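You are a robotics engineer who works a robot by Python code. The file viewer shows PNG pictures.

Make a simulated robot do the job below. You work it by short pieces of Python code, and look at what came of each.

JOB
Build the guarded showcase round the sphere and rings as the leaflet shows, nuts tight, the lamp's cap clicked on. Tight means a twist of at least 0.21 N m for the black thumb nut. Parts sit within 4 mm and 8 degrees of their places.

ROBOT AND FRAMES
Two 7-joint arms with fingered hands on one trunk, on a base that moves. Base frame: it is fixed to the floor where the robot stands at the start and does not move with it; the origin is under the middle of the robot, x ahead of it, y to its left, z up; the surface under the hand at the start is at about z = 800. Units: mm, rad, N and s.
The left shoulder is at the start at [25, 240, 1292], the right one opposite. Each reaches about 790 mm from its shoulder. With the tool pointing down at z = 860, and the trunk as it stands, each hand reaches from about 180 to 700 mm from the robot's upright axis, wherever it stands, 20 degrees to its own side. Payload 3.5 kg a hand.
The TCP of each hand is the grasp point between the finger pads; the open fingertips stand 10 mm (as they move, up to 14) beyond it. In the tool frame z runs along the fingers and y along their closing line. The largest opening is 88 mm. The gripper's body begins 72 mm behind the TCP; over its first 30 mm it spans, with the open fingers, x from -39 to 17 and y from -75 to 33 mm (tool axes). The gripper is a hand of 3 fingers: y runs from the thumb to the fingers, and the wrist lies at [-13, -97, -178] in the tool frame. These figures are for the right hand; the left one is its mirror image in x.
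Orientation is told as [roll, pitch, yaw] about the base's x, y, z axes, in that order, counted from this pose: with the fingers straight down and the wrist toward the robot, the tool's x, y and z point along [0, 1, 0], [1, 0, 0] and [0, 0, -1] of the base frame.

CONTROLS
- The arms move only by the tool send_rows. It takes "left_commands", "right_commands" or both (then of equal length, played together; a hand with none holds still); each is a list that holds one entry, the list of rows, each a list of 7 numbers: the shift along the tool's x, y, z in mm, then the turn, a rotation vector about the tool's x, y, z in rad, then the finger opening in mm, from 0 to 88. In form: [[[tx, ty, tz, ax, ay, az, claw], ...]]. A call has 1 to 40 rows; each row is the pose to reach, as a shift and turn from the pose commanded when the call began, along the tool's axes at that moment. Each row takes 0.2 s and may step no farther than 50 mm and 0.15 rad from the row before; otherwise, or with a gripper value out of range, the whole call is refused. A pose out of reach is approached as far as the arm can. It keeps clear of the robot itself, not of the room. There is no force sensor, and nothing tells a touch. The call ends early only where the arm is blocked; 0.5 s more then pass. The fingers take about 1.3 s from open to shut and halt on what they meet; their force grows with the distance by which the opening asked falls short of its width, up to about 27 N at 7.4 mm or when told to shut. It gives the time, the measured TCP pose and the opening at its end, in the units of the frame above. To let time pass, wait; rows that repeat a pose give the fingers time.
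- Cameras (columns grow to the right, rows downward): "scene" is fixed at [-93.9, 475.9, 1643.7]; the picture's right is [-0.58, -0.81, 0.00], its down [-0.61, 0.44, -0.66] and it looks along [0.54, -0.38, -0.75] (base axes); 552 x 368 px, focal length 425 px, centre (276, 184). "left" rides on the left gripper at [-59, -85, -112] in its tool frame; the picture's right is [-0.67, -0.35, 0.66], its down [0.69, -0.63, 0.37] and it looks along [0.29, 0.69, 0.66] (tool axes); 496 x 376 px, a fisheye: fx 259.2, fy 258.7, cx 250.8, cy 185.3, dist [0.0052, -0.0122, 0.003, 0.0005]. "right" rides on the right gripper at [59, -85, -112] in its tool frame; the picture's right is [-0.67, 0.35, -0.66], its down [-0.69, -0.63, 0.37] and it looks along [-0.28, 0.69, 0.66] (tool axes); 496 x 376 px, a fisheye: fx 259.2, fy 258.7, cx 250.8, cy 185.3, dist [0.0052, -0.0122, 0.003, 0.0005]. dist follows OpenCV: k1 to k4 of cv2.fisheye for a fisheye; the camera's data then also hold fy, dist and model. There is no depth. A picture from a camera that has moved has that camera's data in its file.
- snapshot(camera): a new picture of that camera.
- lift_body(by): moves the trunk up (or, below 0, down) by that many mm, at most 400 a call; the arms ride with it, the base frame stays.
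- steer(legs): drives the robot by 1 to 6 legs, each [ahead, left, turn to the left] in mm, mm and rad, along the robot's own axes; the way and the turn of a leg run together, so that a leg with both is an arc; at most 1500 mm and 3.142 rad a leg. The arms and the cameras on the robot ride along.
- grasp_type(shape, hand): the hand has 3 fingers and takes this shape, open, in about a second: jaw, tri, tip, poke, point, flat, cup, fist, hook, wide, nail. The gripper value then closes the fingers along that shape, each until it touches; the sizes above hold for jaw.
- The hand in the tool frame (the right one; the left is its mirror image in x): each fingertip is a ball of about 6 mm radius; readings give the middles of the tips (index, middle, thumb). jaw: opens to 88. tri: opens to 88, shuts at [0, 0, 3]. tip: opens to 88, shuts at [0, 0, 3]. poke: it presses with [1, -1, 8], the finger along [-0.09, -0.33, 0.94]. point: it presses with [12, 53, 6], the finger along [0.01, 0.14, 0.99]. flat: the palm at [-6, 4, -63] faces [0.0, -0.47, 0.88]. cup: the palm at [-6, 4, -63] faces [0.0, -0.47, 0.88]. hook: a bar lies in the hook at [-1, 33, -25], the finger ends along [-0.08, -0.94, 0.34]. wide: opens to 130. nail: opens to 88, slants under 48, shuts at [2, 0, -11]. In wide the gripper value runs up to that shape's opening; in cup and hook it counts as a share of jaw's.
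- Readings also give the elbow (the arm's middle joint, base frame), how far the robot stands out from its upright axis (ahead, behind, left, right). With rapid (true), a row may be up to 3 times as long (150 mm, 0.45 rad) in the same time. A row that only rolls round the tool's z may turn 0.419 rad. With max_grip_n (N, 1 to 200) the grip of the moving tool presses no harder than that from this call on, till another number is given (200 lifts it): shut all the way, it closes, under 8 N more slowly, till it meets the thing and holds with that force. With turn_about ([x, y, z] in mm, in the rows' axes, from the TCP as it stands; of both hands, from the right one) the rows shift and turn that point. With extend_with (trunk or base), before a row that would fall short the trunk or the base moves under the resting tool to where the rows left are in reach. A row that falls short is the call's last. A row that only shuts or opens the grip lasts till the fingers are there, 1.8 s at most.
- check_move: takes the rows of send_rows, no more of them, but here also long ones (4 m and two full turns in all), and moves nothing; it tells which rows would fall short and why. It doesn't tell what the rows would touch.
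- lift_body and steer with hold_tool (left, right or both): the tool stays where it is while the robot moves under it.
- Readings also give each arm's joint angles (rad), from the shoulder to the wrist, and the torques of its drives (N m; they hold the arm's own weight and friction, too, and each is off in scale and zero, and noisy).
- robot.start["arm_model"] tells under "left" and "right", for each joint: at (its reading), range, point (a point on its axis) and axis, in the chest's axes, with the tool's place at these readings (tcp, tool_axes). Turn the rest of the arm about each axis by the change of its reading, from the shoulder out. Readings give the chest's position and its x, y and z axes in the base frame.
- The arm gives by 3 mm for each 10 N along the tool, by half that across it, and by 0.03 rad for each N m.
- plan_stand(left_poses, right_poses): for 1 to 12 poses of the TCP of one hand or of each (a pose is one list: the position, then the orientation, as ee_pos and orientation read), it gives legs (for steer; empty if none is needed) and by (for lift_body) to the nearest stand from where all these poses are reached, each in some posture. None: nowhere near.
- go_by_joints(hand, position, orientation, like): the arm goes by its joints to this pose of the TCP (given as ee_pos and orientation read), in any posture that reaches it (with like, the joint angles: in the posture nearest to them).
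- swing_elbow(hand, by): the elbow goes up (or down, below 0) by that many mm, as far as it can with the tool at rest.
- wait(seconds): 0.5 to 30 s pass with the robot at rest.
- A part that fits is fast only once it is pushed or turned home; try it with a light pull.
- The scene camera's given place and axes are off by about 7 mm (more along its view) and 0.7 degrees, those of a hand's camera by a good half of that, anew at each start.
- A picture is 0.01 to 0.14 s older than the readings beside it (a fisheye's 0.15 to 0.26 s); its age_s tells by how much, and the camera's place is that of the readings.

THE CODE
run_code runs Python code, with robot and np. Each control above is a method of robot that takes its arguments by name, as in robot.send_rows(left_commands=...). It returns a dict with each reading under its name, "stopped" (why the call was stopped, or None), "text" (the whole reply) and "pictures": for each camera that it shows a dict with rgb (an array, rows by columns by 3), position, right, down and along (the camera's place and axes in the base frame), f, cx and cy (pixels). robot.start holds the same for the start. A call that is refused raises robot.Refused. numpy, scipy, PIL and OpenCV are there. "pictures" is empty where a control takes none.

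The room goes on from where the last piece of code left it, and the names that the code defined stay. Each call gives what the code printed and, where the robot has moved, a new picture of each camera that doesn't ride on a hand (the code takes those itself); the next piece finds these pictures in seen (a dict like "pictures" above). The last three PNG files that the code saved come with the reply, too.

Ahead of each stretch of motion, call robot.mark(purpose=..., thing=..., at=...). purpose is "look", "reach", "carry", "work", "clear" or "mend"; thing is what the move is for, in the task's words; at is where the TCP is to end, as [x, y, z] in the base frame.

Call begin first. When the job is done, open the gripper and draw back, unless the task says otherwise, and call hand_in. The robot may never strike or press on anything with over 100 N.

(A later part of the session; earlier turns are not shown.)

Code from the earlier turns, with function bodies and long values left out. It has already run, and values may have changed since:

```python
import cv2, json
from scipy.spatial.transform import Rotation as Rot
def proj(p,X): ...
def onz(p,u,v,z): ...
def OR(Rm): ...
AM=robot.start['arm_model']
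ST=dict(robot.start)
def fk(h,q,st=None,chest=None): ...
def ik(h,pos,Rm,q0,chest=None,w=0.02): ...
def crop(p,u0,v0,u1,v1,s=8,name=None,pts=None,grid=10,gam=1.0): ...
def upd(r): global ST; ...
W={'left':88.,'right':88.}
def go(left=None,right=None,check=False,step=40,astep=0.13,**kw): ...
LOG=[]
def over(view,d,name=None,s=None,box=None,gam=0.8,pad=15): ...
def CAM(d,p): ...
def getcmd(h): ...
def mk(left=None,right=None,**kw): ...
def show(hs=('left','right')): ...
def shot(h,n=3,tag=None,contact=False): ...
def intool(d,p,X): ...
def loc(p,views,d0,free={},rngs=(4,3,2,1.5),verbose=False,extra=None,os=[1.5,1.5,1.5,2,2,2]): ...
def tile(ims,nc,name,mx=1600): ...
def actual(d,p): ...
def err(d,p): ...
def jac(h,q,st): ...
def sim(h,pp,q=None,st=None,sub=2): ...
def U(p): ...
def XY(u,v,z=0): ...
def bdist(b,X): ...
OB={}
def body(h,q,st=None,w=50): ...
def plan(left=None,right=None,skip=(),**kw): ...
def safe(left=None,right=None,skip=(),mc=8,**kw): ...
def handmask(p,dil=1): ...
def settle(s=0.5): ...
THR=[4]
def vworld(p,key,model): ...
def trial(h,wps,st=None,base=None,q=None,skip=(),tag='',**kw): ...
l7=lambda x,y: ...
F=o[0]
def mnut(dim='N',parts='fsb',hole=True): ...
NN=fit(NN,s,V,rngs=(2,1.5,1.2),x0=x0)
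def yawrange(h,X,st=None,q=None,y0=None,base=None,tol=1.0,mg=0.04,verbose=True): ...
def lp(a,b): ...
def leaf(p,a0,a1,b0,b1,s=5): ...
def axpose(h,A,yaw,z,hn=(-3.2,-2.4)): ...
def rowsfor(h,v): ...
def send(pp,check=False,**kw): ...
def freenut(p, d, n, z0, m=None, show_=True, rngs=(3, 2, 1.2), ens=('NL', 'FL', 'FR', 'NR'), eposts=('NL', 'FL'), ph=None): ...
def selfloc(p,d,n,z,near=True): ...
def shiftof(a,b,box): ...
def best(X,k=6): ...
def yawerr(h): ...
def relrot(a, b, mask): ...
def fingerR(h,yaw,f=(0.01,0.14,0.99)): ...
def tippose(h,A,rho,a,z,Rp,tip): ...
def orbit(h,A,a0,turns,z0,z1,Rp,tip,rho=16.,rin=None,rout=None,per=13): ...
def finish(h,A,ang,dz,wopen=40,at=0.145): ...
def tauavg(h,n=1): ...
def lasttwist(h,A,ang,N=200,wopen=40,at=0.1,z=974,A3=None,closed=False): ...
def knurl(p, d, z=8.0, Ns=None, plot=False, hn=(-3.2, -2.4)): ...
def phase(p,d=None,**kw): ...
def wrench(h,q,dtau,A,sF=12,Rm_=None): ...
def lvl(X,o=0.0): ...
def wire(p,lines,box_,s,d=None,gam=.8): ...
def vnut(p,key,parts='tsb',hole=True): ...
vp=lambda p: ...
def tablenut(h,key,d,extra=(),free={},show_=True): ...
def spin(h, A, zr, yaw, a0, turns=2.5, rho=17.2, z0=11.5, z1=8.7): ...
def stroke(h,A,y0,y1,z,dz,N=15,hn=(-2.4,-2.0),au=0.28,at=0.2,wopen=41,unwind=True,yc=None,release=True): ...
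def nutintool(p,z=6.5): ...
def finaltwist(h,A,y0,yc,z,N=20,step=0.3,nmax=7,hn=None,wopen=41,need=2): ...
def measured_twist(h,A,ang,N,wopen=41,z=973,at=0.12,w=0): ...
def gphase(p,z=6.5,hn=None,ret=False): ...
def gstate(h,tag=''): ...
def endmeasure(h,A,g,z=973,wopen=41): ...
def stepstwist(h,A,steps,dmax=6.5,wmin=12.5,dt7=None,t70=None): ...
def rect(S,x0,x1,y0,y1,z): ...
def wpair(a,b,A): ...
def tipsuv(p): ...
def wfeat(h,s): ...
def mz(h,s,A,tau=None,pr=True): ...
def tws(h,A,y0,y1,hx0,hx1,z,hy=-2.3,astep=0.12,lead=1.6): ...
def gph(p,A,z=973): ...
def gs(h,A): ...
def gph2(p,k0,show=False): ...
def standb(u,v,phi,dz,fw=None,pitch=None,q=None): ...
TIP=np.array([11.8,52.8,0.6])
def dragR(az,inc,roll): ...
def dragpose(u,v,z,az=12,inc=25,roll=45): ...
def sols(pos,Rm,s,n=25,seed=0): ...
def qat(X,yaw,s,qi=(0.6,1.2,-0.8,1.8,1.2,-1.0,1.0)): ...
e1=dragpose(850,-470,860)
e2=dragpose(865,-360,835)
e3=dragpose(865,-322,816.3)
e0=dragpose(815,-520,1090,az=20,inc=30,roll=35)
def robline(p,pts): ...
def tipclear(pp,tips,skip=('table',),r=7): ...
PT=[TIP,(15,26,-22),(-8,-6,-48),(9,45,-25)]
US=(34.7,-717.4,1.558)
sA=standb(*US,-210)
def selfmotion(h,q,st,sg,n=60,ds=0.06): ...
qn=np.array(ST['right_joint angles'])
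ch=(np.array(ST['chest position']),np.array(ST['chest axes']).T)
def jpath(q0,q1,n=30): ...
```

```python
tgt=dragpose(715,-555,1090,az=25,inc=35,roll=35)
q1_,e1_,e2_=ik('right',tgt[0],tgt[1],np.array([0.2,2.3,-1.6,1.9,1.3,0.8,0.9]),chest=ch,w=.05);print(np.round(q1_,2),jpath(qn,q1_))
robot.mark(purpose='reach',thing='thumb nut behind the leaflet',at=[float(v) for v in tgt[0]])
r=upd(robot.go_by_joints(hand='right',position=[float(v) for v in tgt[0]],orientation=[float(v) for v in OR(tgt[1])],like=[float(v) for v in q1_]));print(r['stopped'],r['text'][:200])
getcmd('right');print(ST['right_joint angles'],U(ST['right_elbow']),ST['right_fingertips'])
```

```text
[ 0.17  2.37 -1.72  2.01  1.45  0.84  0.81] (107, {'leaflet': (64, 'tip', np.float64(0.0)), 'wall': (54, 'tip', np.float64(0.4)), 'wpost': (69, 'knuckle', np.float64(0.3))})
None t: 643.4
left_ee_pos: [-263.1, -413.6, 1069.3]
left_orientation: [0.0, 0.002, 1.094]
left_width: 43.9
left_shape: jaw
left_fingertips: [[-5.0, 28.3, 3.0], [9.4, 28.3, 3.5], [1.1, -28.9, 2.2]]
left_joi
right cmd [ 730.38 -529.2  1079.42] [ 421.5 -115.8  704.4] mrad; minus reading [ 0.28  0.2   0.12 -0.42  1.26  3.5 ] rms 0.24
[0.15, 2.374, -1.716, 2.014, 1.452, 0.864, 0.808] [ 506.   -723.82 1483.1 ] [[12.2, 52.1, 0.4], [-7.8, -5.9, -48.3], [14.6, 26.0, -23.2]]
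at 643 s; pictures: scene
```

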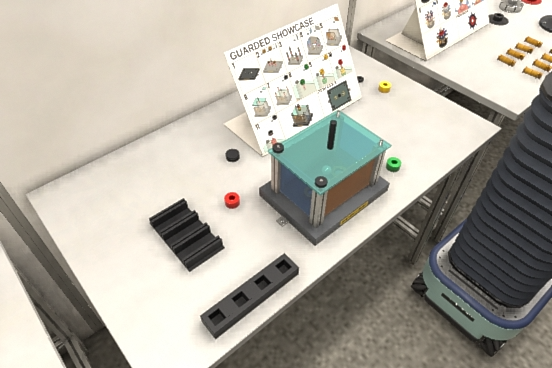

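```python
robot.mark(purpose='reach',thing='thumb nut behind the leaflet',at=[float(v) for v in tgt[0]-[0,0,210]])
r=upd(robot.lift_body(by=-210));print(r['stopped'],r['text'].split('t:')[0])
for h in('left','right'):getcmd(h)
print(ST['chest position'],ST['chest axes'],ST['right_joint angles'],U(ST['right_elbow']),np.round(U(fk('right',np.array(ST['right_joint angles']))[2][1])),ST['trunk travel left (down, up)'],ST['stands out'])
pr=shot('right',3);crop(pr,0,0,496,376,2.4,'a.png',grid=0,gam=.8,pts=proj(CAM(NN,pr),np.array([np.r_[NN['N4'],812],np.r_[NN['N3'],812],XY(801,-389,803),XY(813,-470,803)])))
```

```text
None 
left cmd [-264.52 -409.29  843.11] [ -24.3   41.1 1094.8] mrad; minus reading [-1.22  1.71 -1.59 -1.58 -0.59  0.82] rms 0.22
right cmd [ 730.38 -529.2   869.42] [ 421.5 -115.8  704.4] mrad; minus reading [ 0.68 -0.3  -1.48  3.15  1.66  4.84] rms 0.24
[98.4, -672.6, 1071.3] [[-0.0746, 0.9688, -0.2362], [-0.9971, -0.0767, 0.0003], [-0.0178, 0.2355, 0.9717]] [0.021, 2.344, -1.808, 1.99, 1.286, 1.36, 0.74] [ 513.81 -609.45 1249.7 ] [ 277. -645. 1063.] [-153.0, 302.0] [388.0, 250.0, 563.0, 691.0]
at 647 s; pictures: scene, a.png
```

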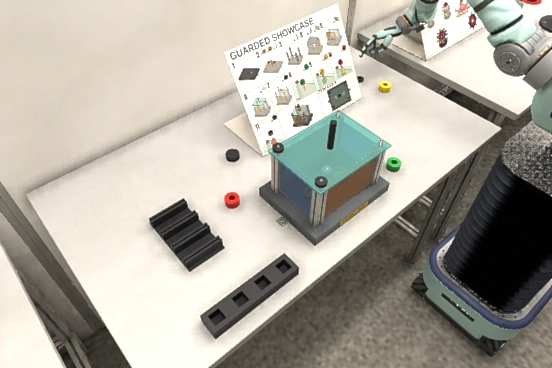

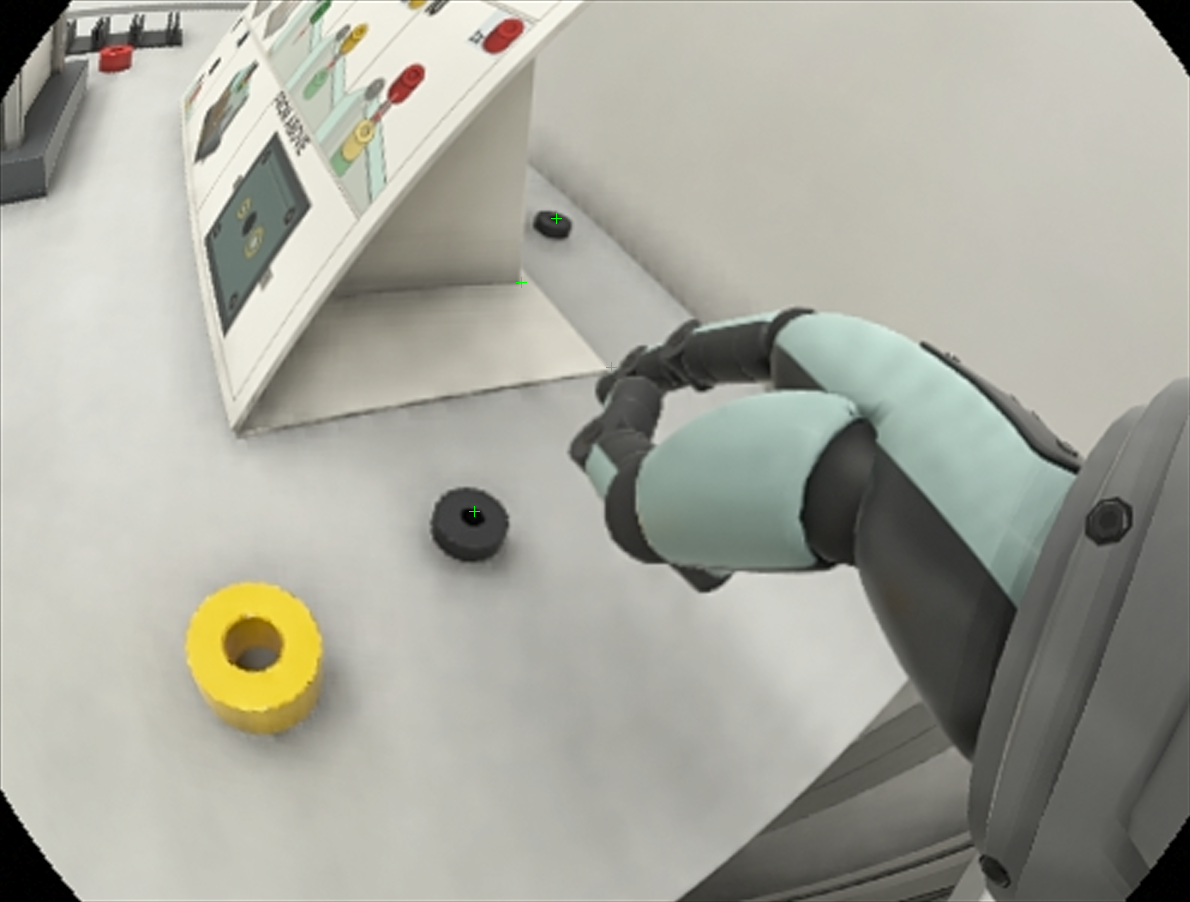

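```python
cam=CAM(NN,pr)
for uv in((533,165),(620,245),(695,315)):print(np.round(U(onz(cam,uv[0]/2.4-.5,uv[1]/2.4-.5,799.4))))
wA=[dragpose(815,-520,868),e1,dragpose(863,-372,838)]
plan(right=wA,skip=('table',));tipclear(mk(None,wA,step=10)['right'],PT)
trial('right',wA+[e3],skip=('table',))
```

```text
[ 924. -193.  799.]
[ 922. -337.  799.]
[ 923. -427.  799.]
8 rows: every row is in reach
  right elbow z min 1089 end [ 631.44 -559.64 1089.31] q [ 0.35  1.76 -1.57  0.84  0.9   1.1   1.58] | clear {'nleaf': (37, 'wrist', 1), 'wall': (40, 'knuckle', 7), 'lbase': (35, 'thumbroot', 7)}
  tips {}
 10 rows; max err 0.5 at 3 sw 392 574 margins [1.18 0.28 0.77 0.63 1.61 1.3  1.27] maxstep 0.25
  right elbow z min 1052 end [ 628.3  -539.42 1051.74] q [ 0.48  1.63 -1.55  0.67  0.76  0.99  1.73] | clear {'nleaf': (38, 'wrist', 1), 'wall': (38, 'knuckle', 9), 'lbase': (14, 'thumbroot', 9), 'gusset': (19, 'thumbroot', 9), 'leaflet': (39, 'fore', 9)}
at 647 s; pictures: scene
```

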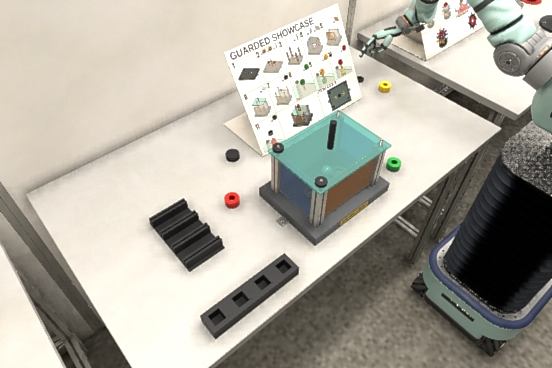

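```python
robot.mark(purpose='reach',thing='thumb nut behind the leaflet',at=[float(v) for v in e3[0]])
go(right=wA);settle()
pr2=shot('right',4);print(ST['right_fingertips'])
crop(pr2,0,0,496,376,2.4,'a.png',grid=0,gam=.8,pts=proj(CAM(NN,pr2),np.array([np.r_[NN['N4'],812],XY(801,-389,803),XY(813,-470,803),pr2['tcp']+pr2['Rt']@TIP])))
```

```text
t 649.1
right cmd [ 865.54 -334.89  822.11] [ 0.65 -0.18  0.81] read-cmd [-0.24  0.99 -0.21] [-4. -2. -2.] fk-cmd [ 0.45 -0.16  2.1 ] w 0.2 
   elb [631.4, -558.6, 1096.4] q [0.316, 1.78, -1.538, 0.874, 0.908, 1.094, 1.571] tau [0.18, 17.77, 0.9, -4.19, 0.3, 0.37, 0.08]
[[12.2, 52.1, 0.4], [-7.8, -5.9, -48.3], [14.6, 26.0, -23.2]]
at 650 s; pictures: scene, a.png
```

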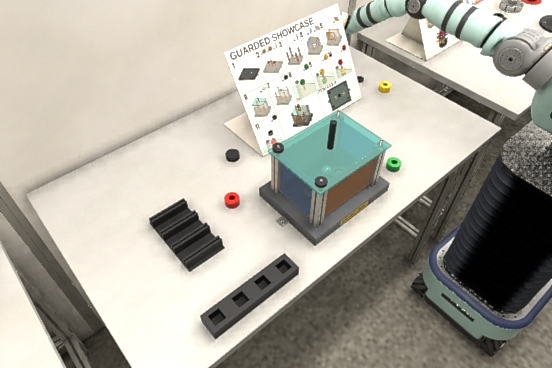

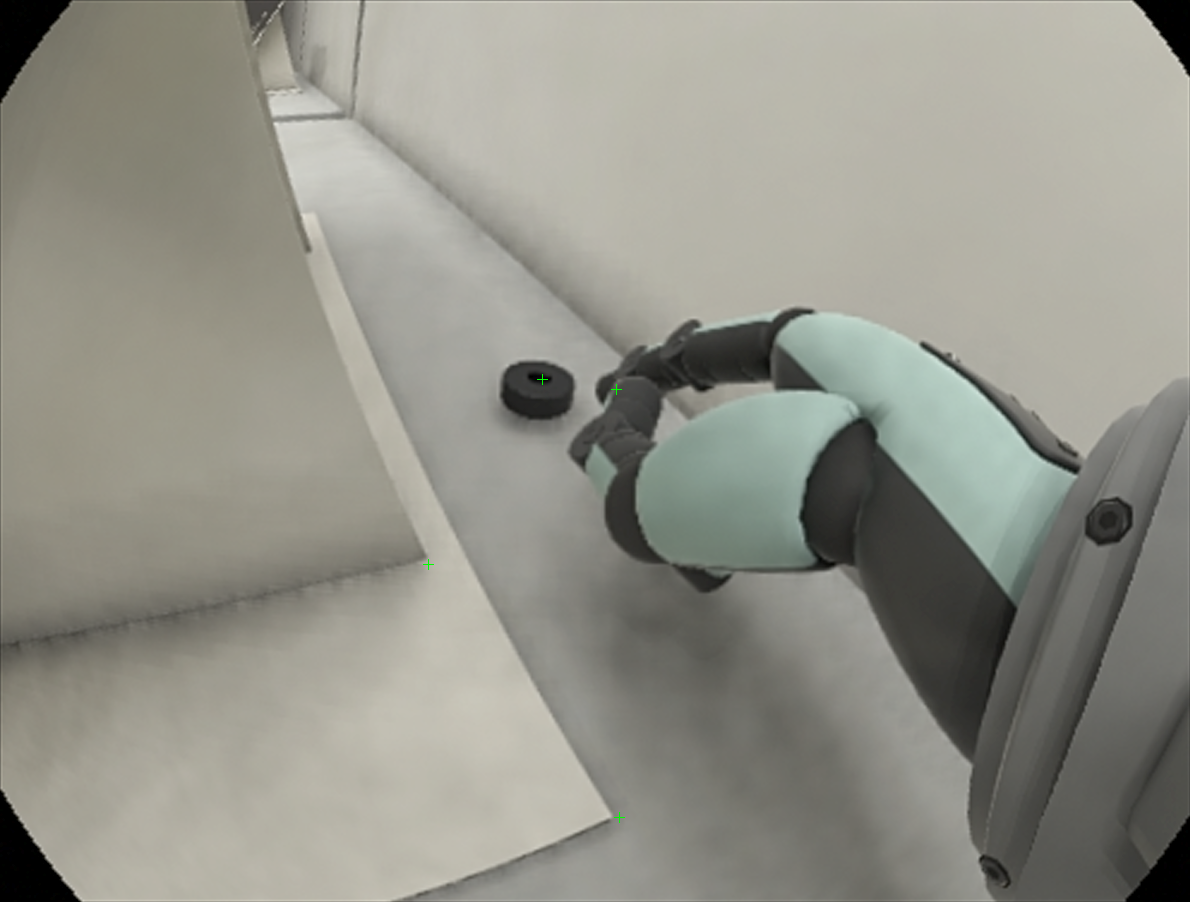

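```python
ps=[LOG[368],LOG[369],LOG[370]];d=dict(NN);d['K4']=np.r_[NN['N4'],803.4];d['K4_a']=np.zeros(3);d['K3']=np.r_[NN['N3'],803.4];d['K3_a']=np.zeros(3);THR[0]=6
V=[vworld(p,'K4',mnut(parts='tsb',hole=False)) for p in ps]+[vworld(p,'K3',mnut(parts='tsb',hole=False)) for p in ps[:2]]
for pin in (False,True):
    d4=loc(ps,V,d,free=dict(K4=[6,6,3],K3=[6,6,3]),rngs=(5,3,2,1.5),os=[.8,.8,.8,2,2,2],extra=(lambda d:[(d['K4'][2]-d['K3'][2])/.5]) if pin else None,verbose=True)
    t=intool(d4,ps[2],d4['K4']+[0,0,8.8]);print('top centre in tool',t,'rel tip (uvz)',U(ps[2]['cmd'][1]@(t-TIP)),'err',err(d4,ps[2]))
tile([over(v,d4,s=10,pad=10) for v in V[:3]],3,'a.png')
crop(CAM(d4,ps[2]),230,135,290,195,14,'b.png',pts=proj(CAM(d4,ps[2]),np.array([actual(d4,ps[2])[0]+actual(d4,ps[2])[1]@(TIP+5.8*np.array([np.cos(a)*-.67+np.sin(a)*-.69,np.cos(a)*.35-np.sin(a)*.63,-np.cos(a)*.66+np.sin(a)*.37])) for a in np.linspace(0,6.28,13)])),gam=.6)
```

```text
n/med px [(54, 0.19), (54, 0.16), (54, 0.17), (56, 0.18), (54, 0.14)]
  K4 [ 890.21 -240.33  802.56] ± [0.69 0.86 0.78]
  K3 [ 737.74 -474.28  803.15] ± [0.57 0.59 0.7 ]
  o368 [-0.2  -0.76 -0.1  -1.05 -0.32 -0.29] ± [0.64 0.64 0.7  1.49 1.59 1.36]
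  o369 [ 0.13  0.51  0.46  0.69 -0.03  0.56] ± [0.6  0.58 0.65 1.66 1.77 1.36]
  o370 [ 0.11  0.24 -0.28 -0.42  0.17 -0.  ] ± [0.64 0.69 0.66 1.84 1.92 1.9 ]
top centre in tool [22.85 82.15 47.83] rel tip (uvz) [  1.36  50.69 -25.36] err [-0.08  0.5  -0.75]
n/med px [(54, 0.19), (54, 0.16), (54, 0.18), (56, 0.18), (54, 0.14)]
  K4 [ 890.15 -240.49  802.81] ± [0.69 0.83 0.69]
  K3 [ 737.82 -474.16  802.99] ± [0.56 0.56 0.66]
  o368 [-0.13 -0.68 -0.18 -1.02 -0.4  -0.16] ± [0.63 0.63 0.69 1.49 1.58 1.35]
  o369 [ 0.07  0.46  0.41  1.12 -0.28  0.41] ± [0.59 0.57 0.64 1.51 1.73 1.34]
  o370 [ 0.1   0.22 -0.16 -0.28  0.11 -0.01] ± [0.64 0.68 0.63 1.83 1.92 1.9 ]
top centre in tool [22.87 82.02 47.71] rel tip (uvz) [  1.28  50.55 -25.27] err [-0.08  0.49 -0.61]
at 650 s; pictures: a.png, b.png
```

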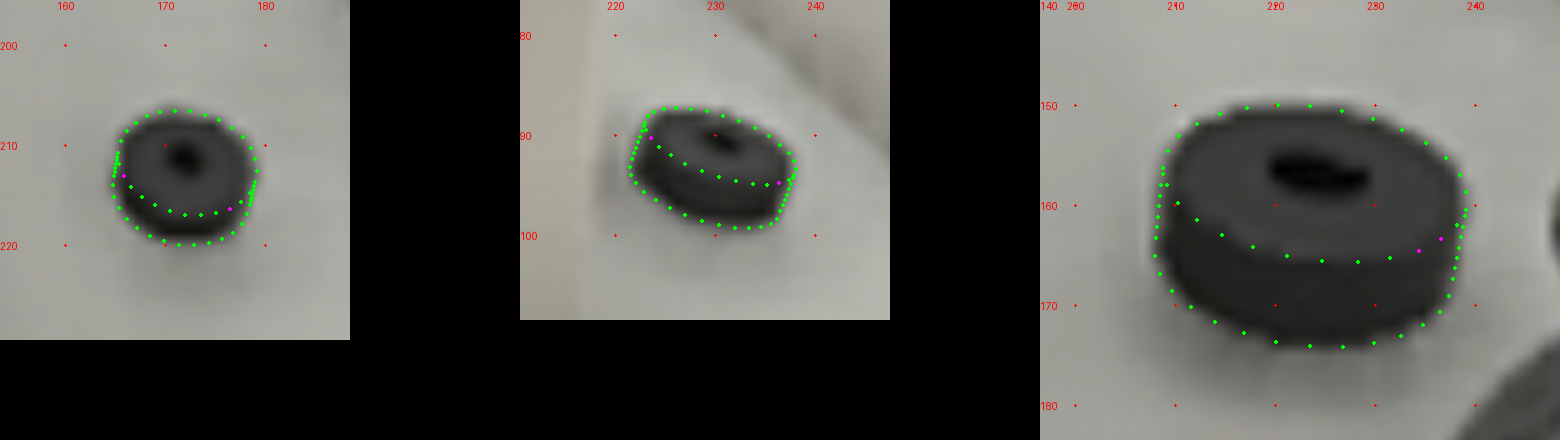

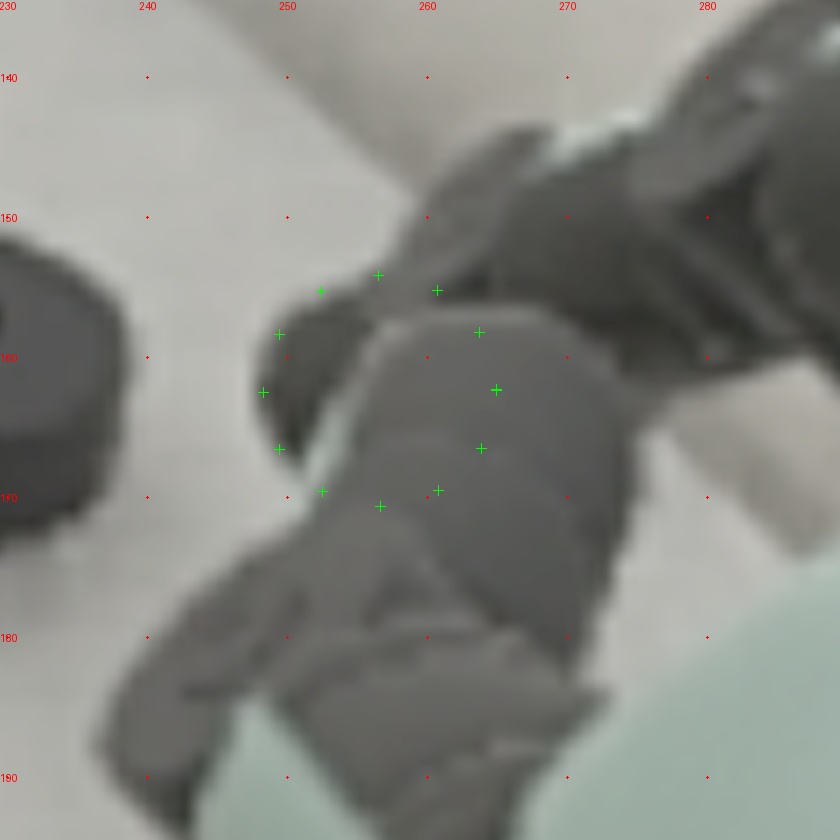

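```python
wB=[dragpose(864,-335,828)+(88,25),dragpose(864.3,-321.0,822)+(88,12)]
print(plan(right=wB,skip=('table',)))
go(right=wB);settle()
def dragmask(p):
    poly=np.array([(595,385),(625,345),(690,315),(800,305),(930,340),(1080,455),(1190,370),(1190,902),(970,902),(965,760),(855,575),(730,585),(700,595),(665,570),(610,540),(600,490),(565,455),(595,415)],float)/2.4
    m=np.zeros(p['rgb'].shape[:2],np.uint8);cv2.fillPoly(m,[np.round(poly).astype(np.int32)],1);LOG[p['id']]['mask']=cv2.dilate(m,np.ones((3,3),np.uint8))>0
p=shot('right',4);dragmask(p);ps2=ps+[p]
d5=loc(ps2,V+[vworld(p,'K4',mnut(parts='tsb',hole=False))],d4,free=dict(K4=[6,6,3],K3=[6,6,3]),rngs=(3,2,1.5),os=[.8,.8,.8,2,2,2])
t=intool(d5,p,d5['K4']+[0,0,8.8]);print('bore rel tip (uvz)',U(p['cmd'][1]@(t-TIP)),'err',err(d5,p),ST['right_fingertips'])
tile([crop(p,0,0,496,376,1.6,grid=0),over(vworld(p,'K4',mnut(parts='tsb')),d5,s=10,pad=14)],2,'a.png')
```

```text
4 rows: every row is in reach
  right elbow z min 1063 end [ 631.34 -540.77 1062.64] q [ 0.46  1.67 -1.51  0.73  0.77  0.97  1.72] | clear {'leaflet': (38, 'cam', 1), 'wall': (38, 'knuckle', 3), 'lbase': (20, 'thumbroot', 3), 'gusset': (19, 'thumbroot', 3)}
(True, 19.25614880133911)
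t 650.9
right cmd [ 862.16 -283.99  806.11] [ 0.65 -0.18  0.81] read-cmd [ 0.24 -0.31 -0.61] [-5. -1. -2.] fk-cmd [ 0.49 -1.08  1.86] w 0.2 
   elb [631.5, -540.0, 1065.5] q [0.45, 1.674, -1.501, 0.735, 0.764, 0.969, 1.723] tau [0.89, 17.71, 1.3, -4.08, 0.36, 0.23, 0.0]
bore rel tip (uvz) [-0.08  0.27 -9.96] err [ 0.27 -0.12 -0.46] [[12.2, 52.1, 0.4], [-7.8, -5.9, -48.3], [14.6, 26.0, -23.2]]
at 651 s; pictures: scene, a.png
```

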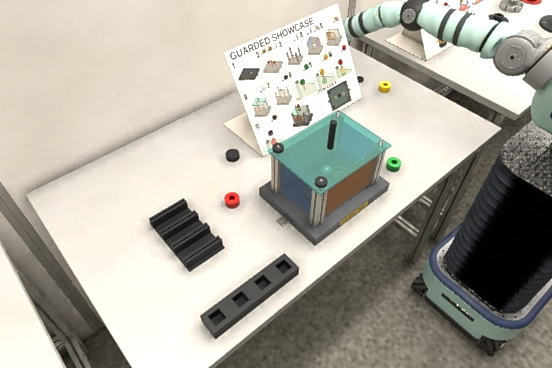

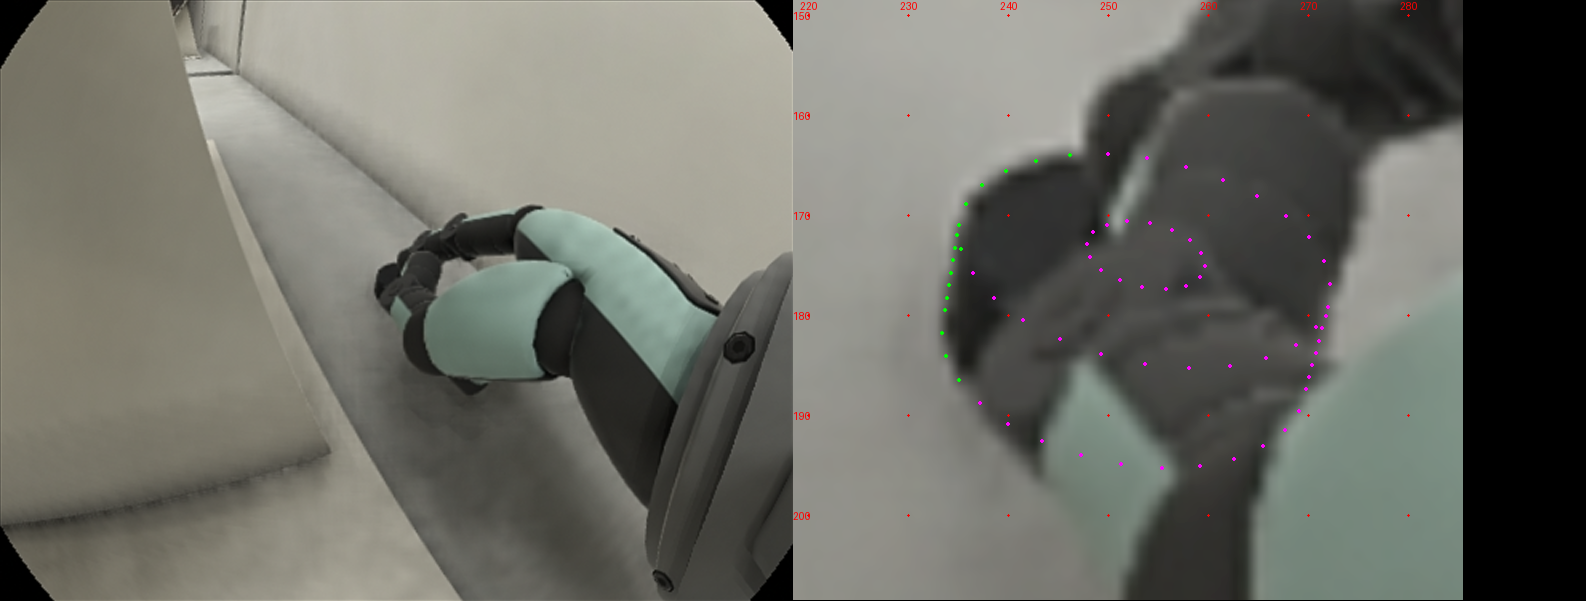

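```python
robot.mark(purpose='work',thing='thumb nut behind the leaflet',at=[float(v) for v in dragpose(835,-525,814.3)[0]])
rows=[dragpose(864.3,-320.8,z)+(88.,) for z in (818.5,815.5,814.2,814.2)]+[dragpose(864.3,v,814.2)+(88.,) for v in (-324,-332,-344,-357,-366)]
print(send({'right':rows},True)[:25]);send({'right':rows});settle();show(['right'])
p=shot('right',4);dragmask(p);print(ST['right_fingertips'])
d6=dict(d5);d6['K4']=p['tcp']+p['Rt']@TIP-[0,0,12.8]
tile([crop(p,0,0,496,376,1.6,grid=0),over(vworld(p,'K4',mnut(parts='tsb')),d6,s=10,pad=14)],2,'a.png')
```

```text
every row is in reach
rig
t 654.3
right cmd [ 866.29 -328.8   798.31] [ 0.65 -0.18  0.81] read-cmd [ 0.71 -0.3   2.49] [ 2. -3. -1.] fk-cmd [ 0.78 -0.71  4.23] w 0.2 
   elb [633.1, -561.0, 1070.6] q [0.293, 1.698, -1.485, 0.787, 0.885, 1.079, 1.583] tau [-0.5, 15.4, 0.03, -3.29, -0.26, -0.19, 0.09]
[[10.5, 53.3, -0.4], [-7.8, -5.9, -48.3], [14.6, 26.0, -23.2]]
at 654 s; pictures: scene, a.png
```

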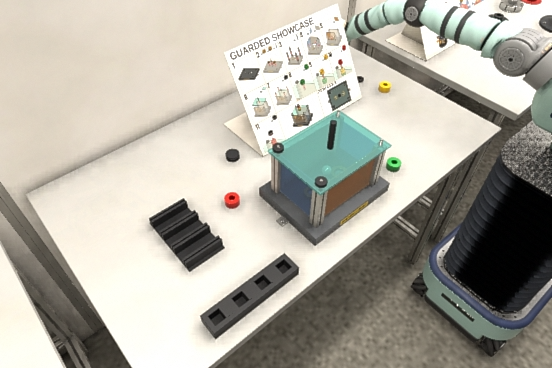

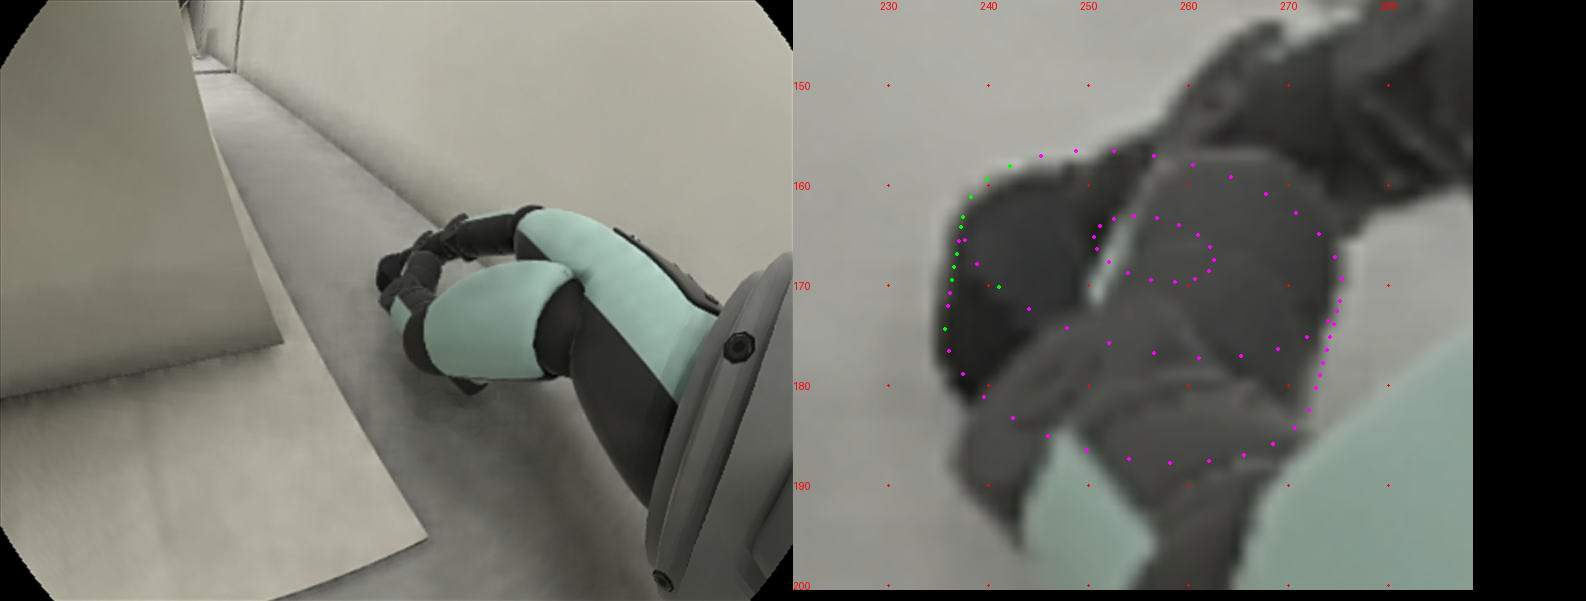

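```python
wC=[dragpose(864,-420,814.6)+(88,22),dragpose(856,-485,814.6,az=17,inc=30,roll=40)+(88,22),dragpose(822,-540,814.6,az=28,inc=38,roll=28)+(88,22)]
qC,bC=trial('right',wC,skip=('table',));tipclear(mk(None,wC)['right'],PT)
PN=XY(822,-540,809.7)
sB=standb(38,-590,np.pi/2,55,fw=0)
for yaw in (0.3,0.6,0.9):
    up=(bC[0]+[0,0,45],bC[1],88);g_=axpose('right',PN,yaw,850)
    q5,b5=trial('right',[up,g_+(40,),axpose('right',PN,yaw,809.7)+(40,),axpose('right',PN,yaw,850)+(40,),axpose('right',XY(640,-530,0),yaw,900)+(40,)],base=bC,q=qC,skip=('table',),tag='yaw %.1f'%yaw)
    q=q5
    for a in np.linspace(.2,1,5):
        q=sim('right',[(b5[0]+[0,0,265*a],b5[1],88)]*4,q,standb(*US,-210+265*a))[-1][0]
    pB,RB_,_=fk('right',q,sB);print('  at B',np.round(q,2),np.round(U(pB)))
    q6,b6=trial('right',[axpose('right',F['TFR'],3.0,1040)+(0,),axpose('right',F['TFR'],4.,990)+(0,)],base=(pB,RB_),q=q,st=sB,skip=('roof','studFR','postFR'))
    yawrange('right',np.r_[F['TFR'][:2],980],st=sB,q=q6,y0=4.-2*np.pi)
```

```text
10 rows; max err 0.4 at 9 sw 472 564 margins [1.11 0.52 0.94 0.75 1.52 1.61 1.44] maxstep 0.14
  right elbow z min 1068 end [ 614.45 -568.38 1172.21] q [-0.04  2.04 -1.62  1.48  1.35  1.11  0.96] | clear {'wall': (38, 'knuckle', 0), 'lbase': (12, 'thumbroot', 0)}
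  tips {'lbase': (35, 1, 3)}
yaw 0.3 14 rows; max err 57.7 at 13 sw 304 468 margins [0.85 0.   0.93 0.26 0.   1.73 1.26] maxstep 0.66
  right elbow z min 1185 end [ 521.36 -562.97 1296.61] q [ 0.16  2.56 -1.37  2.26  2.86  0.42  0.04] | clear {'leaflet': (3, 'cam', 8)}
  at B [-0.3   2.56 -1.03  2.15  2.86  0.32  0.23] [ 666. -406. 1137.]
 29 rows; max err 10.7 at 14 sw 329 550 margins [0.88 0.02 0.01 0.36 0.03 0.75 1.31] maxstep 1.67
  right elbow z min 1266 end [ 539.62 -333.62 1266.18] q [ 0.82  1.09 -1.02  0.94  2.65 -2.12 -1.69] | clear {}
    q7 (-0.28, array([ 0.63,  1.05, -0.86,  1.57,  1.7 , -2.39, -2.89]), array([ 548., -363., 1231.]))
    q7 (-6.12, array([ 0.56,  1.17, -0.9 ,  1.76,  1.36, -2.07,  2.91]), array([ 571., -386., 1246.]))
yaw 0.6 12 rows; max err 45.9 at 11 sw 309 473 margins [1.02 0.01 0.93 0.28 0.   1.73 1.58] maxstep 1.09
  right elbow z min 1185 end [ 530.41 -606.41 1293.85] q [ 0.43  2.56 -1.51  2.24  2.86  0.33 -0.29] | clear {'leaflet': (24, 'knuckle', 11)}
  at B [-0.1   2.56 -1.12  2.18  2.86  0.3  -0.09] [ 652. -395. 1149.]
 27 rows; max err 2.0 at 12 sw 322 550 margins [1.08 0.03 0.   0.33 0.01 0.81 1.26] maxstep 1.5
  right elbow z min 1276 end [ 539.87 -330.03 1275.56] q [ 0.87  1.11 -1.14  0.94  2.7  -2.05 -1.74] | clear {}
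    q7 (-0.28, array([ 0.72,  1.11, -1.01,  1.58,  1.72, -2.28, -2.91]), array([ 550., -353., 1252.]))
    q7 (-6.36, array([ 0.3 ,  0.59, -0.13,  1.65,  1.14, -2.71,  2.91]), array([ 477., -419., 1111.]))
yaw 0.9 12 rows; max err 150.0 at 11 sw 309 490 margins [1.05 0.   0.77 0.28 0.04 1.73 1.63] maxstep 1.93
  right elbow z min 1185 end [ 555.44 -692.32 1247.94] q [ 1.06  2.56 -1.8   2.24  2.82 -0.25 -0.56] | clear {'leaflet': (24, 'knuckle', 10)}
  at B [ 0.19  2.55 -1.28  2.19  2.86  0.15 -0.39] [ 640. -391. 1165.]
 25 rows; max err 0.8 at 11 sw 322 550 margins [1.38 0.04 0.81 0.33 0.   0.93 1.15] maxstep 0.21
  right elbow z min 1296 end [ 537.44 -320.76 1295.85] q [ 0.99  1.13 -1.41  0.94  2.81 -1.93 -1.85] | clear {}
    q7 (-0.28, array([ 0.92,  1.17, -1.33,  1.58,  1.75, -2.06, -2.94]), array([ 549., -334., 1291.]))
    q5 (-2.36, array([ 0.97,  1.11, -1.4 ,  0.89,  2.82, -1.9 , -1.84]), array([ 534., -319., 1288.]))
at 654 s; pictures: none, as the robot has not moved
```

```python
for yaw in (0.1,0.35,0.6):
    up=(bC[0]+[0,0,45],bC[1],88);g_=axpose('right',PN,yaw,850)
    q5,b5=trial('right',[up,g_+(40,),axpose('right',PN,yaw,809.7)+(40,),axpose('right',PN,yaw,850)+(40,)],base=bC,q=qC,skip=('table',),tag='yaw %.2f'%yaw)
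    q=q5
    for a in np.linspace(.2,1,5):
        s=standb(*US,-210+265*a);q=sim('right',[(b5[0]+[0,0,265*a],b5[1],88)]*4,q,s)[-1][0]
    pB,RB_,_=fk('right',q,sB);print('  at B',np.round(q,2),np.round(U(pB)),min((round(float(bdist(b,c))-r),on,n_) for n_,c,r in body('right',q,sB) for on,b in OB.items()))
    for mid in (XY(640,-330,1110),XY(620,-250,1110)):
      for ym in (0.6,1.3,2.0):
        q6,b6=trial('right',[(mid,ym,0),axpose('right',F['TFR'],3.0,1050)+(0,),axpose('right',F['TFR'],4.5,1000)+(0,)],base=(pB,RB_),q=q,st=sB,skip=('roof','studFR','postFR'),tag='   ym %.1f'%ym)
```

```text
yaw 0.10 10 rows; max err 0.5 at 0 sw 446 468 margins [0.52 0.17 0.93 0.89 1.29 1.73 0.72] maxstep 0.55
  right elbow z min 1185 end [ 557.25 -479.87 1215.35] q [-0.63  2.4  -0.96  1.53  1.19  0.2   2.29] | clear {'leaflet': (-7, 'cam', 9)}
  at B [-1.15  2.5  -0.61  1.37  0.62  0.2   3.  ] [ 825. -399. 1115.] (58, 'wall', 'knuckle')
   ym 0.6 36 rows; max err 0.4 at 14 sw 348 545 margins [0.11 0.05 1.07 0.43 0.98 0.76 0.04] maxstep 0.2
  right elbow z min 1304 end [ 522.65 -304.34 1305.4 ] q [ 1.08  1.09 -1.49  0.99 -1.88  2.1  -0.38] | clear {}
   ym 1.3 35 rows; max err 0.4 at 5 sw 373 545 margins [0.11 0.1  0.74 0.54 1.29 0.93 0.06] maxstep 0.21
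  right elbow z min 1330 end [ 511.62 -290.99 1330.02] q [ 1.24  1.08 -1.83  0.99 -1.58  1.94 -0.35] | clear {}
   ym 2.0 35 rows; max err 0.5 at 6 sw 428 545 margins [0.09 0.11 0.66 0.8  1.35 0.96 0.07] maxstep 0.24
  right elbow z min 1335 end [ 508.17 -287.77 1335.1 ] q [ 1.27  1.07 -1.91  0.99 -1.51  1.9  -0.35] | clear {}
   ym 0.6 38 rows; max err 118.8 at 37 sw 382 480 margins [0.   0.   1.95 0.58 1.83 1.55 0.02] maxstep 0.32
  right elbow z min 1457 end [ 507.52 -349.92 1473.55] q [-1.15  2.56  0.38  1.56 -0.89  1.31 -0.17] | clear {}
   ym 1.3 35 rows; max err 119.8 at 34 sw 402 482 margins [0.01 0.   1.9  0.67 1.98 1.56 0.06] maxstep 0.48
  right elbow z min 1444 end [ 506.31 -349.79 1475.18] q [-1.14  2.57  0.37  1.56 -0.88  1.31 -0.17] | clear {}
   ym 2.0 35 rows; max err 0.5 at 4 sw 433 545 margins [0.09 0.1  1.01 0.82 1.05 0.8  0.06] maxstep 0.17
  right elbow z min 1310 end [ 521.   -301.81 1310.56] q [ 1.11  1.09 -1.56  0.99 -1.82  2.06 -0.37] | clear {}
yaw 0.35 9 rows; max err 0.4 at 0 sw 454 468 margins [0.91 0.27 0.94 0.93 1.36 1.73 1.22] maxstep 0.26
  right elbow z min 1184 end [ 575.12 -526.13 1225.41] q [-0.24  2.29 -1.17  1.54  1.29  0.22  1.79] | clear {'leaflet': (9, 'cam', 8)}
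  at B [-0.97  2.37 -0.64  1.39  1.03  0.18  2.23] [ 824. -399. 1115.] (59, 'wall', 'knuckle')
   ym 0.6 36 rows; max err 119.1 at 35 sw 343 475 margins [0.01 0.   1.7  0.42 1.8  1.55 0.65] maxstep 0.45
  right elbow z min 1448 end [ 506.44 -349.46 1474.37] q [-1.15  2.57  0.37  1.56 -0.88  1.31 -0.17] | clear {}
   ym 1.3 33 rows; max err 0.5 at 11 sw 373 545 margins [0.35 0.24 1.09 0.54 0.97 0.75 0.88] maxstep 0.37
  right elbow z min 1302 end [ 523.08 -305.06 1303.89] q [ 1.07  1.09 -1.47  0.99 -1.9   2.11 -0.38] | clear {}
   ym 2.0 33 rows; max err 0.2 at 3 sw 436 545 margins [0.31 0.24 1.12 0.84 0.94 0.74 0.87] maxstep 0.28
  right elbow z min 1299 end [ 523.63 -306.04 1301.81] q [ 1.06  1.09 -1.45  0.99 -1.92  2.12 -0.39] | clear {}
   ym 0.6 38 rows; max err 118.7 at 37 sw 381 476 margins [0.   0.   1.91 0.58 1.74 1.55 0.65] maxstep 0.32
  right elbow z min 1457 end [ 506.51 -349.29 1473.95] q [-1.15  2.57  0.38  1.56 -0.88  1.31 -0.17] | clear {}
   ym 1.3 33 rows; max err 118.7 at 32 sw 402 477 margins [0.   0.   1.74 0.67 1.84 1.55 0.86] maxstep 0.4
  right elbow z min 1461 end [ 506.52 -349.28 1473.92] q [-1.15  2.57  0.38  1.56 -0.88  1.31 -0.17] | clear {}
   ym 2.0 33 rows; max err 118.4 at 32 sw 443 486 margins [0.   0.   1.61 0.88 1.85 1.55 0.86] maxstep 0.38
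  right elbow z min 1450 end [ 506.55 -349.19 1473.68] q [-1.15  2.57  0.38  1.55 -0.88  1.31 -0.17] | clear {}
yaw 0.60 7 rows; max err 0.5 at 0 sw 462 472 margins [0.99 0.31 0.93 0.98 1.53 1.73 1.51] maxstep 0.27
  right elbow z min 1186 end [ 582.7  -538.19 1220.51] q [-0.16  2.25 -1.28  1.49  1.24  0.43  1.49] | clear {'leaflet': (35, 'cam', 6)}
  at B [-0.64  2.21 -0.78  1.38  0.83  0.21  1.99] [ 823. -399. 1115.] (62, 'wall', 'knuckle')
   ym 0.6 36 rows; max err 119.0 at 35 sw 341 475 margins [0.01 0.   1.51 0.41 1.9  1.55 0.79] maxstep 0.36
  right elbow z min 1452 end [ 506.46 -349.43 1474.28] q [-1.15  2.57  0.37  1.56 -0.88  1.31 -0.17] | clear {}
   ym 1.3 31 rows; max err 0.5 at 8 sw 373 545 margins [0.69 0.33 1.18 0.54 0.87 0.7  1.13] maxstep 0.49
  right elbow z min 1290 end [ 524.89 -308.61 1296.12] q [ 1.03  1.09 -1.37  0.99 -1.99  2.16 -0.4 ] | clear {}
   ym 2.0 31 rows; max err 0.3 at 1 sw 439 545 margins [0.63 0.36 1.17 0.85 0.9  0.71 1.11] maxstep 0.39
  right elbow z min 1294 end [ 524.48 -307.7  1298.16] q [ 1.04  1.09 -1.4   0.99 -1.96  2.15 -0.4 ] | clear {}
   ym 0.6 38 rows; max err 119.8 at 37 sw 380 476 margins [0.01 0.   1.78 0.58 1.66 1.56 0.77] maxstep 0.34
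  right elbow z min 1463 end [ 506.31 -349.8  1475.21] q [-1.14  2.57  0.37  1.56 -0.88  1.31 -0.17] | clear {}
   ym 1.3 32 rows; max err 118.7 at 31 sw 402 478 margins [0.   0.   1.65 0.67 1.98 1.55 1.09] maxstep 0.41
  right elbow z min 1461 end [ 506.51 -349.29 1473.93] q [-1.15  2.57  0.38  1.56 -0.88  1.31 -0.17] | clear {}
   ym 2.0 31 rows; max err 119.0 at 30 sw 452 485 margins [0.01 0.   1.6  0.92 1.98 1.55 1.09] maxstep 0.37
  right elbow z min 1452 end [ 506.45 -349.45 1474.33] q [-1.15  2.57  0.37  1.56 -0.88  1.31 -0.17] | clear {}
at 654 s; pictures: none, as the robot has not moved
```

```python
pp=mk(None,wC)['right'];pe,Re,_=pp[-1]
pp=pp+[(pe,Re,88.),(pe+[0,0,6],Re,88.),(pe+[0,0,22],Re,88.),(pe+[-3,-3,42],Re,88.)]
print(send({'right':pp},True)[:25]);send({'right':pp});show(['right'])
upd(robot.grasp_type(shape='jaw',hand='right'));W['right']=88.;print(ST['right_fingertips'],ST['right_width'])
p=shot('right',3);crop(p,0,0,496,376,2.4,'a.png',grid=0,gam=.8,pts=proj(CAM(NN,p),np.array([XY(822,-540,812)])))
```

```text
every row is in reach
rig
t 657.7
right cmd [ 834.15 -508.9   847.55] [ 0.31 -0.12  0.74] read-cmd [ 3.35  0.3  -0.95] [ 5. -0. -3.] fk-cmd [ 2.97 -1.33  1.91] w 80.5 
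   elb [601.4, -565.7, 1198.0] q [0.003, 2.152, -1.707, 1.531, 1.278, 1.169, 1.014] tau [-1.99, 15.31, -1.98, -3.43, 0.13, 0.4, 0.12]
[[5.4, 49.7, 2.2], [-9.3, 41.2, 4.3], [0.5, -46.6, 3.0]] 76.7
at 659 s; pictures: scene, a.png
```

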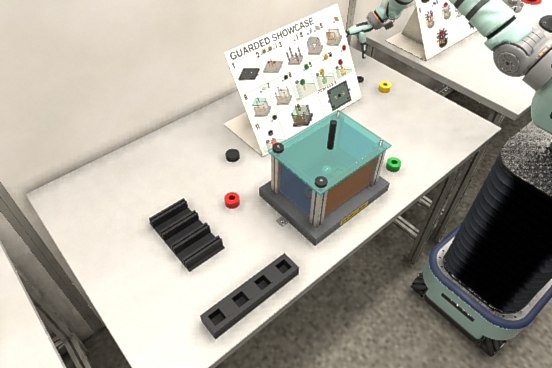

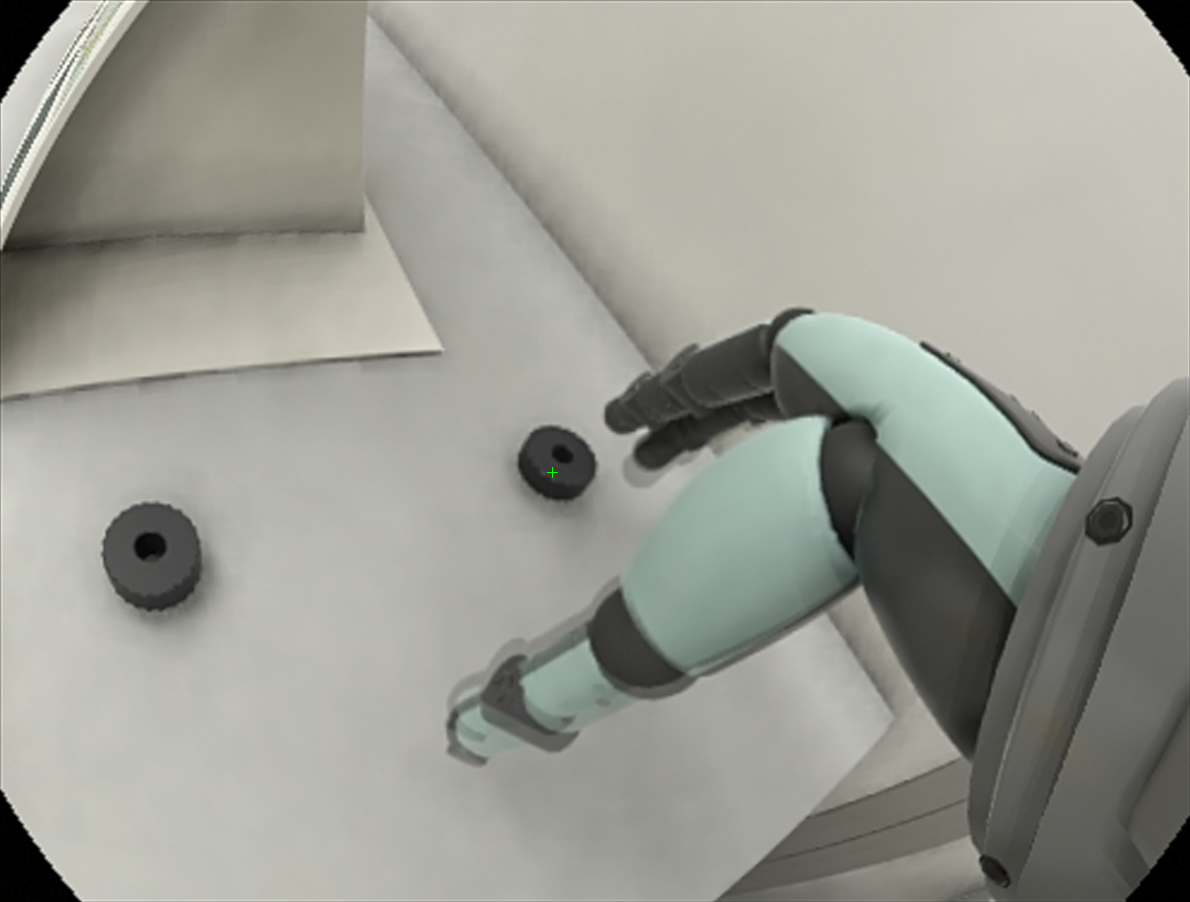

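```python
p=shot('right',4);handmask(p);d7=dict(d5);c_=onz(CAM(d7,p),557/2.4-.5,463/2.4-.5,807.5);d7['K4']=np.r_[c_[:2],803];d7['K4_a']=np.zeros(3)
V7=[vworld(p,'K4',mnut(parts='tsb')),vworld(p,'K3',mnut(parts='tsb'))]
d7=loc(p,V7,d7,free=dict(K4=[6,6,2],K4_a=[200,200,1]),rngs=(4,3,2,1.5),os=[1,1,1,2,2,2],verbose=True);print(U(d7['K4']))
tile([over(v,d7,s=12,pad=10) for v in V7],2,'a.png')
```

```text
n/med px [(70, 0.16), (67, 0.19)]
  K4 [ 873.99 -455.96  802.84] ± [0.53 0.55 0.72]
  K4_a [-13.46  15.3   -0.  ] ± [12.59 12.34  1.  ]
  o374 [-0.67 -0.13 -0.95 -0.02  0.43  0.25] ± [0.33 0.34 0.41 1.86 1.89 1.97]
[ 828.53 -534.13  802.84]
at 659 s; pictures: a.png
```

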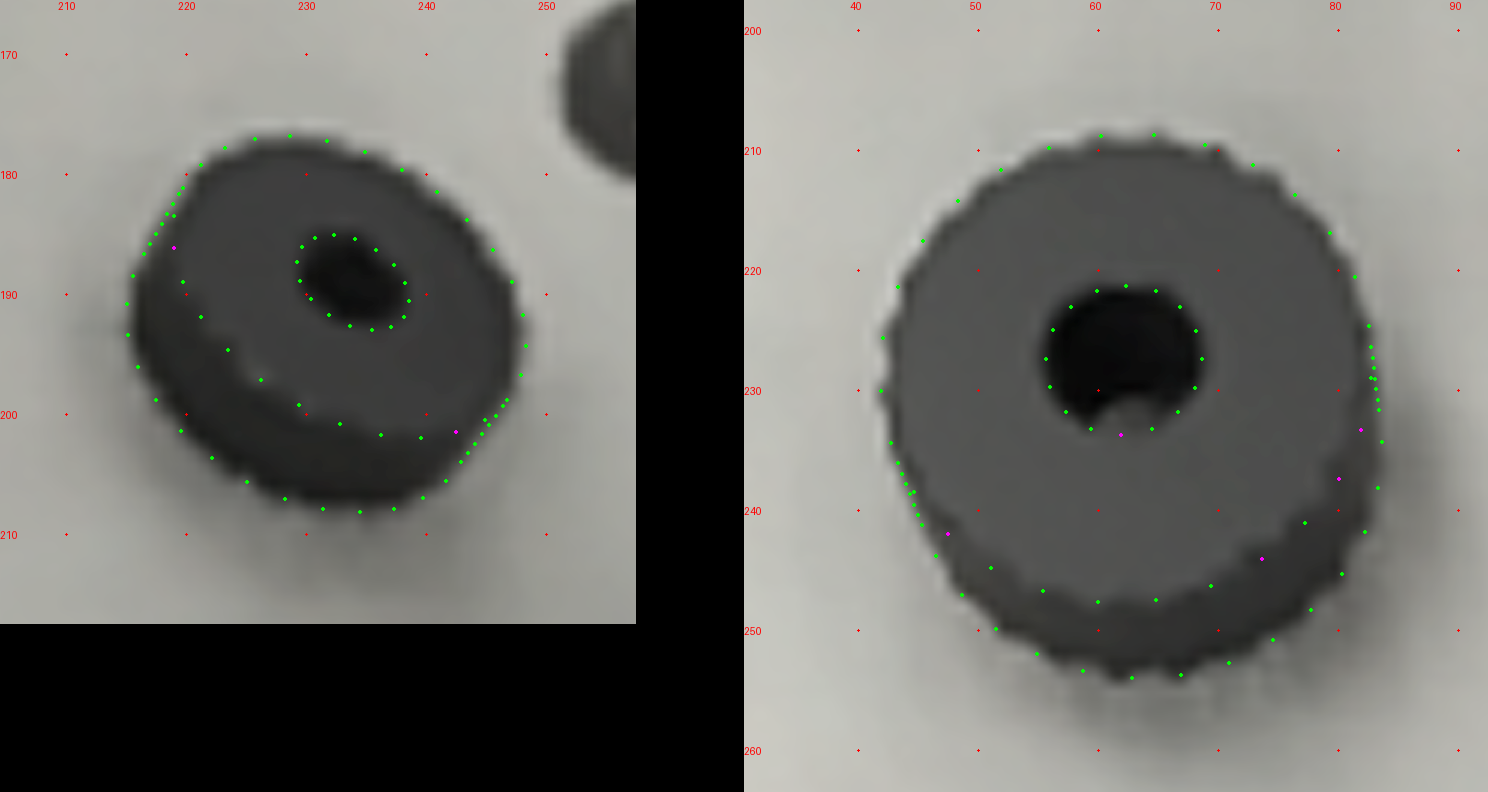

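```python
PN=d7['K4'][:2].copy();NN['N4']=PN.copy();NN['N3']=d7['K3'][:2].copy()
robot.mark(purpose='reach',thing='black thumb nut',at=[float(v) for v in axpose('right',PN,0.7,809.5)[0]])
safe(right=[axpose('right',PN,0.7,838)+(52,25),axpose('right',PN,0.7,815)+(42,12)],skip=('table',));settle()
dN,t,p=tablenut('right','N4',NN);print(ST['right_fingertips'])
```

```text
6 rows: every row is in reach
  right elbow z min 1193 end [ 603.25 -553.25 1192.57] q [-0.05  2.13 -1.31  1.41  1.18  0.41  1.39] | clear {}
t 660.9
right cmd [ 873.76 -451.96  815.  ] [0.  0.  0.7] read-cmd [-0.46  0.86 -1.2 ] [-2. -1. -2.] fk-cmd [ 1.23 -0.69  2.57] w 40.7 
   elb [601.8, -552.5, 1194.9] q [-0.051, 2.135, -1.312, 1.408, 1.18, 0.422, 1.396] tau [0.35, 15.2, -0.28, -3.77, 0.12, 0.17, 0.04]
err [-0.13 -0.02 -0.41] N4 [ 874.67 -455.33] table point in tool [-3.2  -1.35 15.28]
[[5.1, 26.0, 3.0], [-8.9, 27.2, 2.6], [-0.5, -27.5, 1.9]]
at 661 s; pictures: scene, a.png
```

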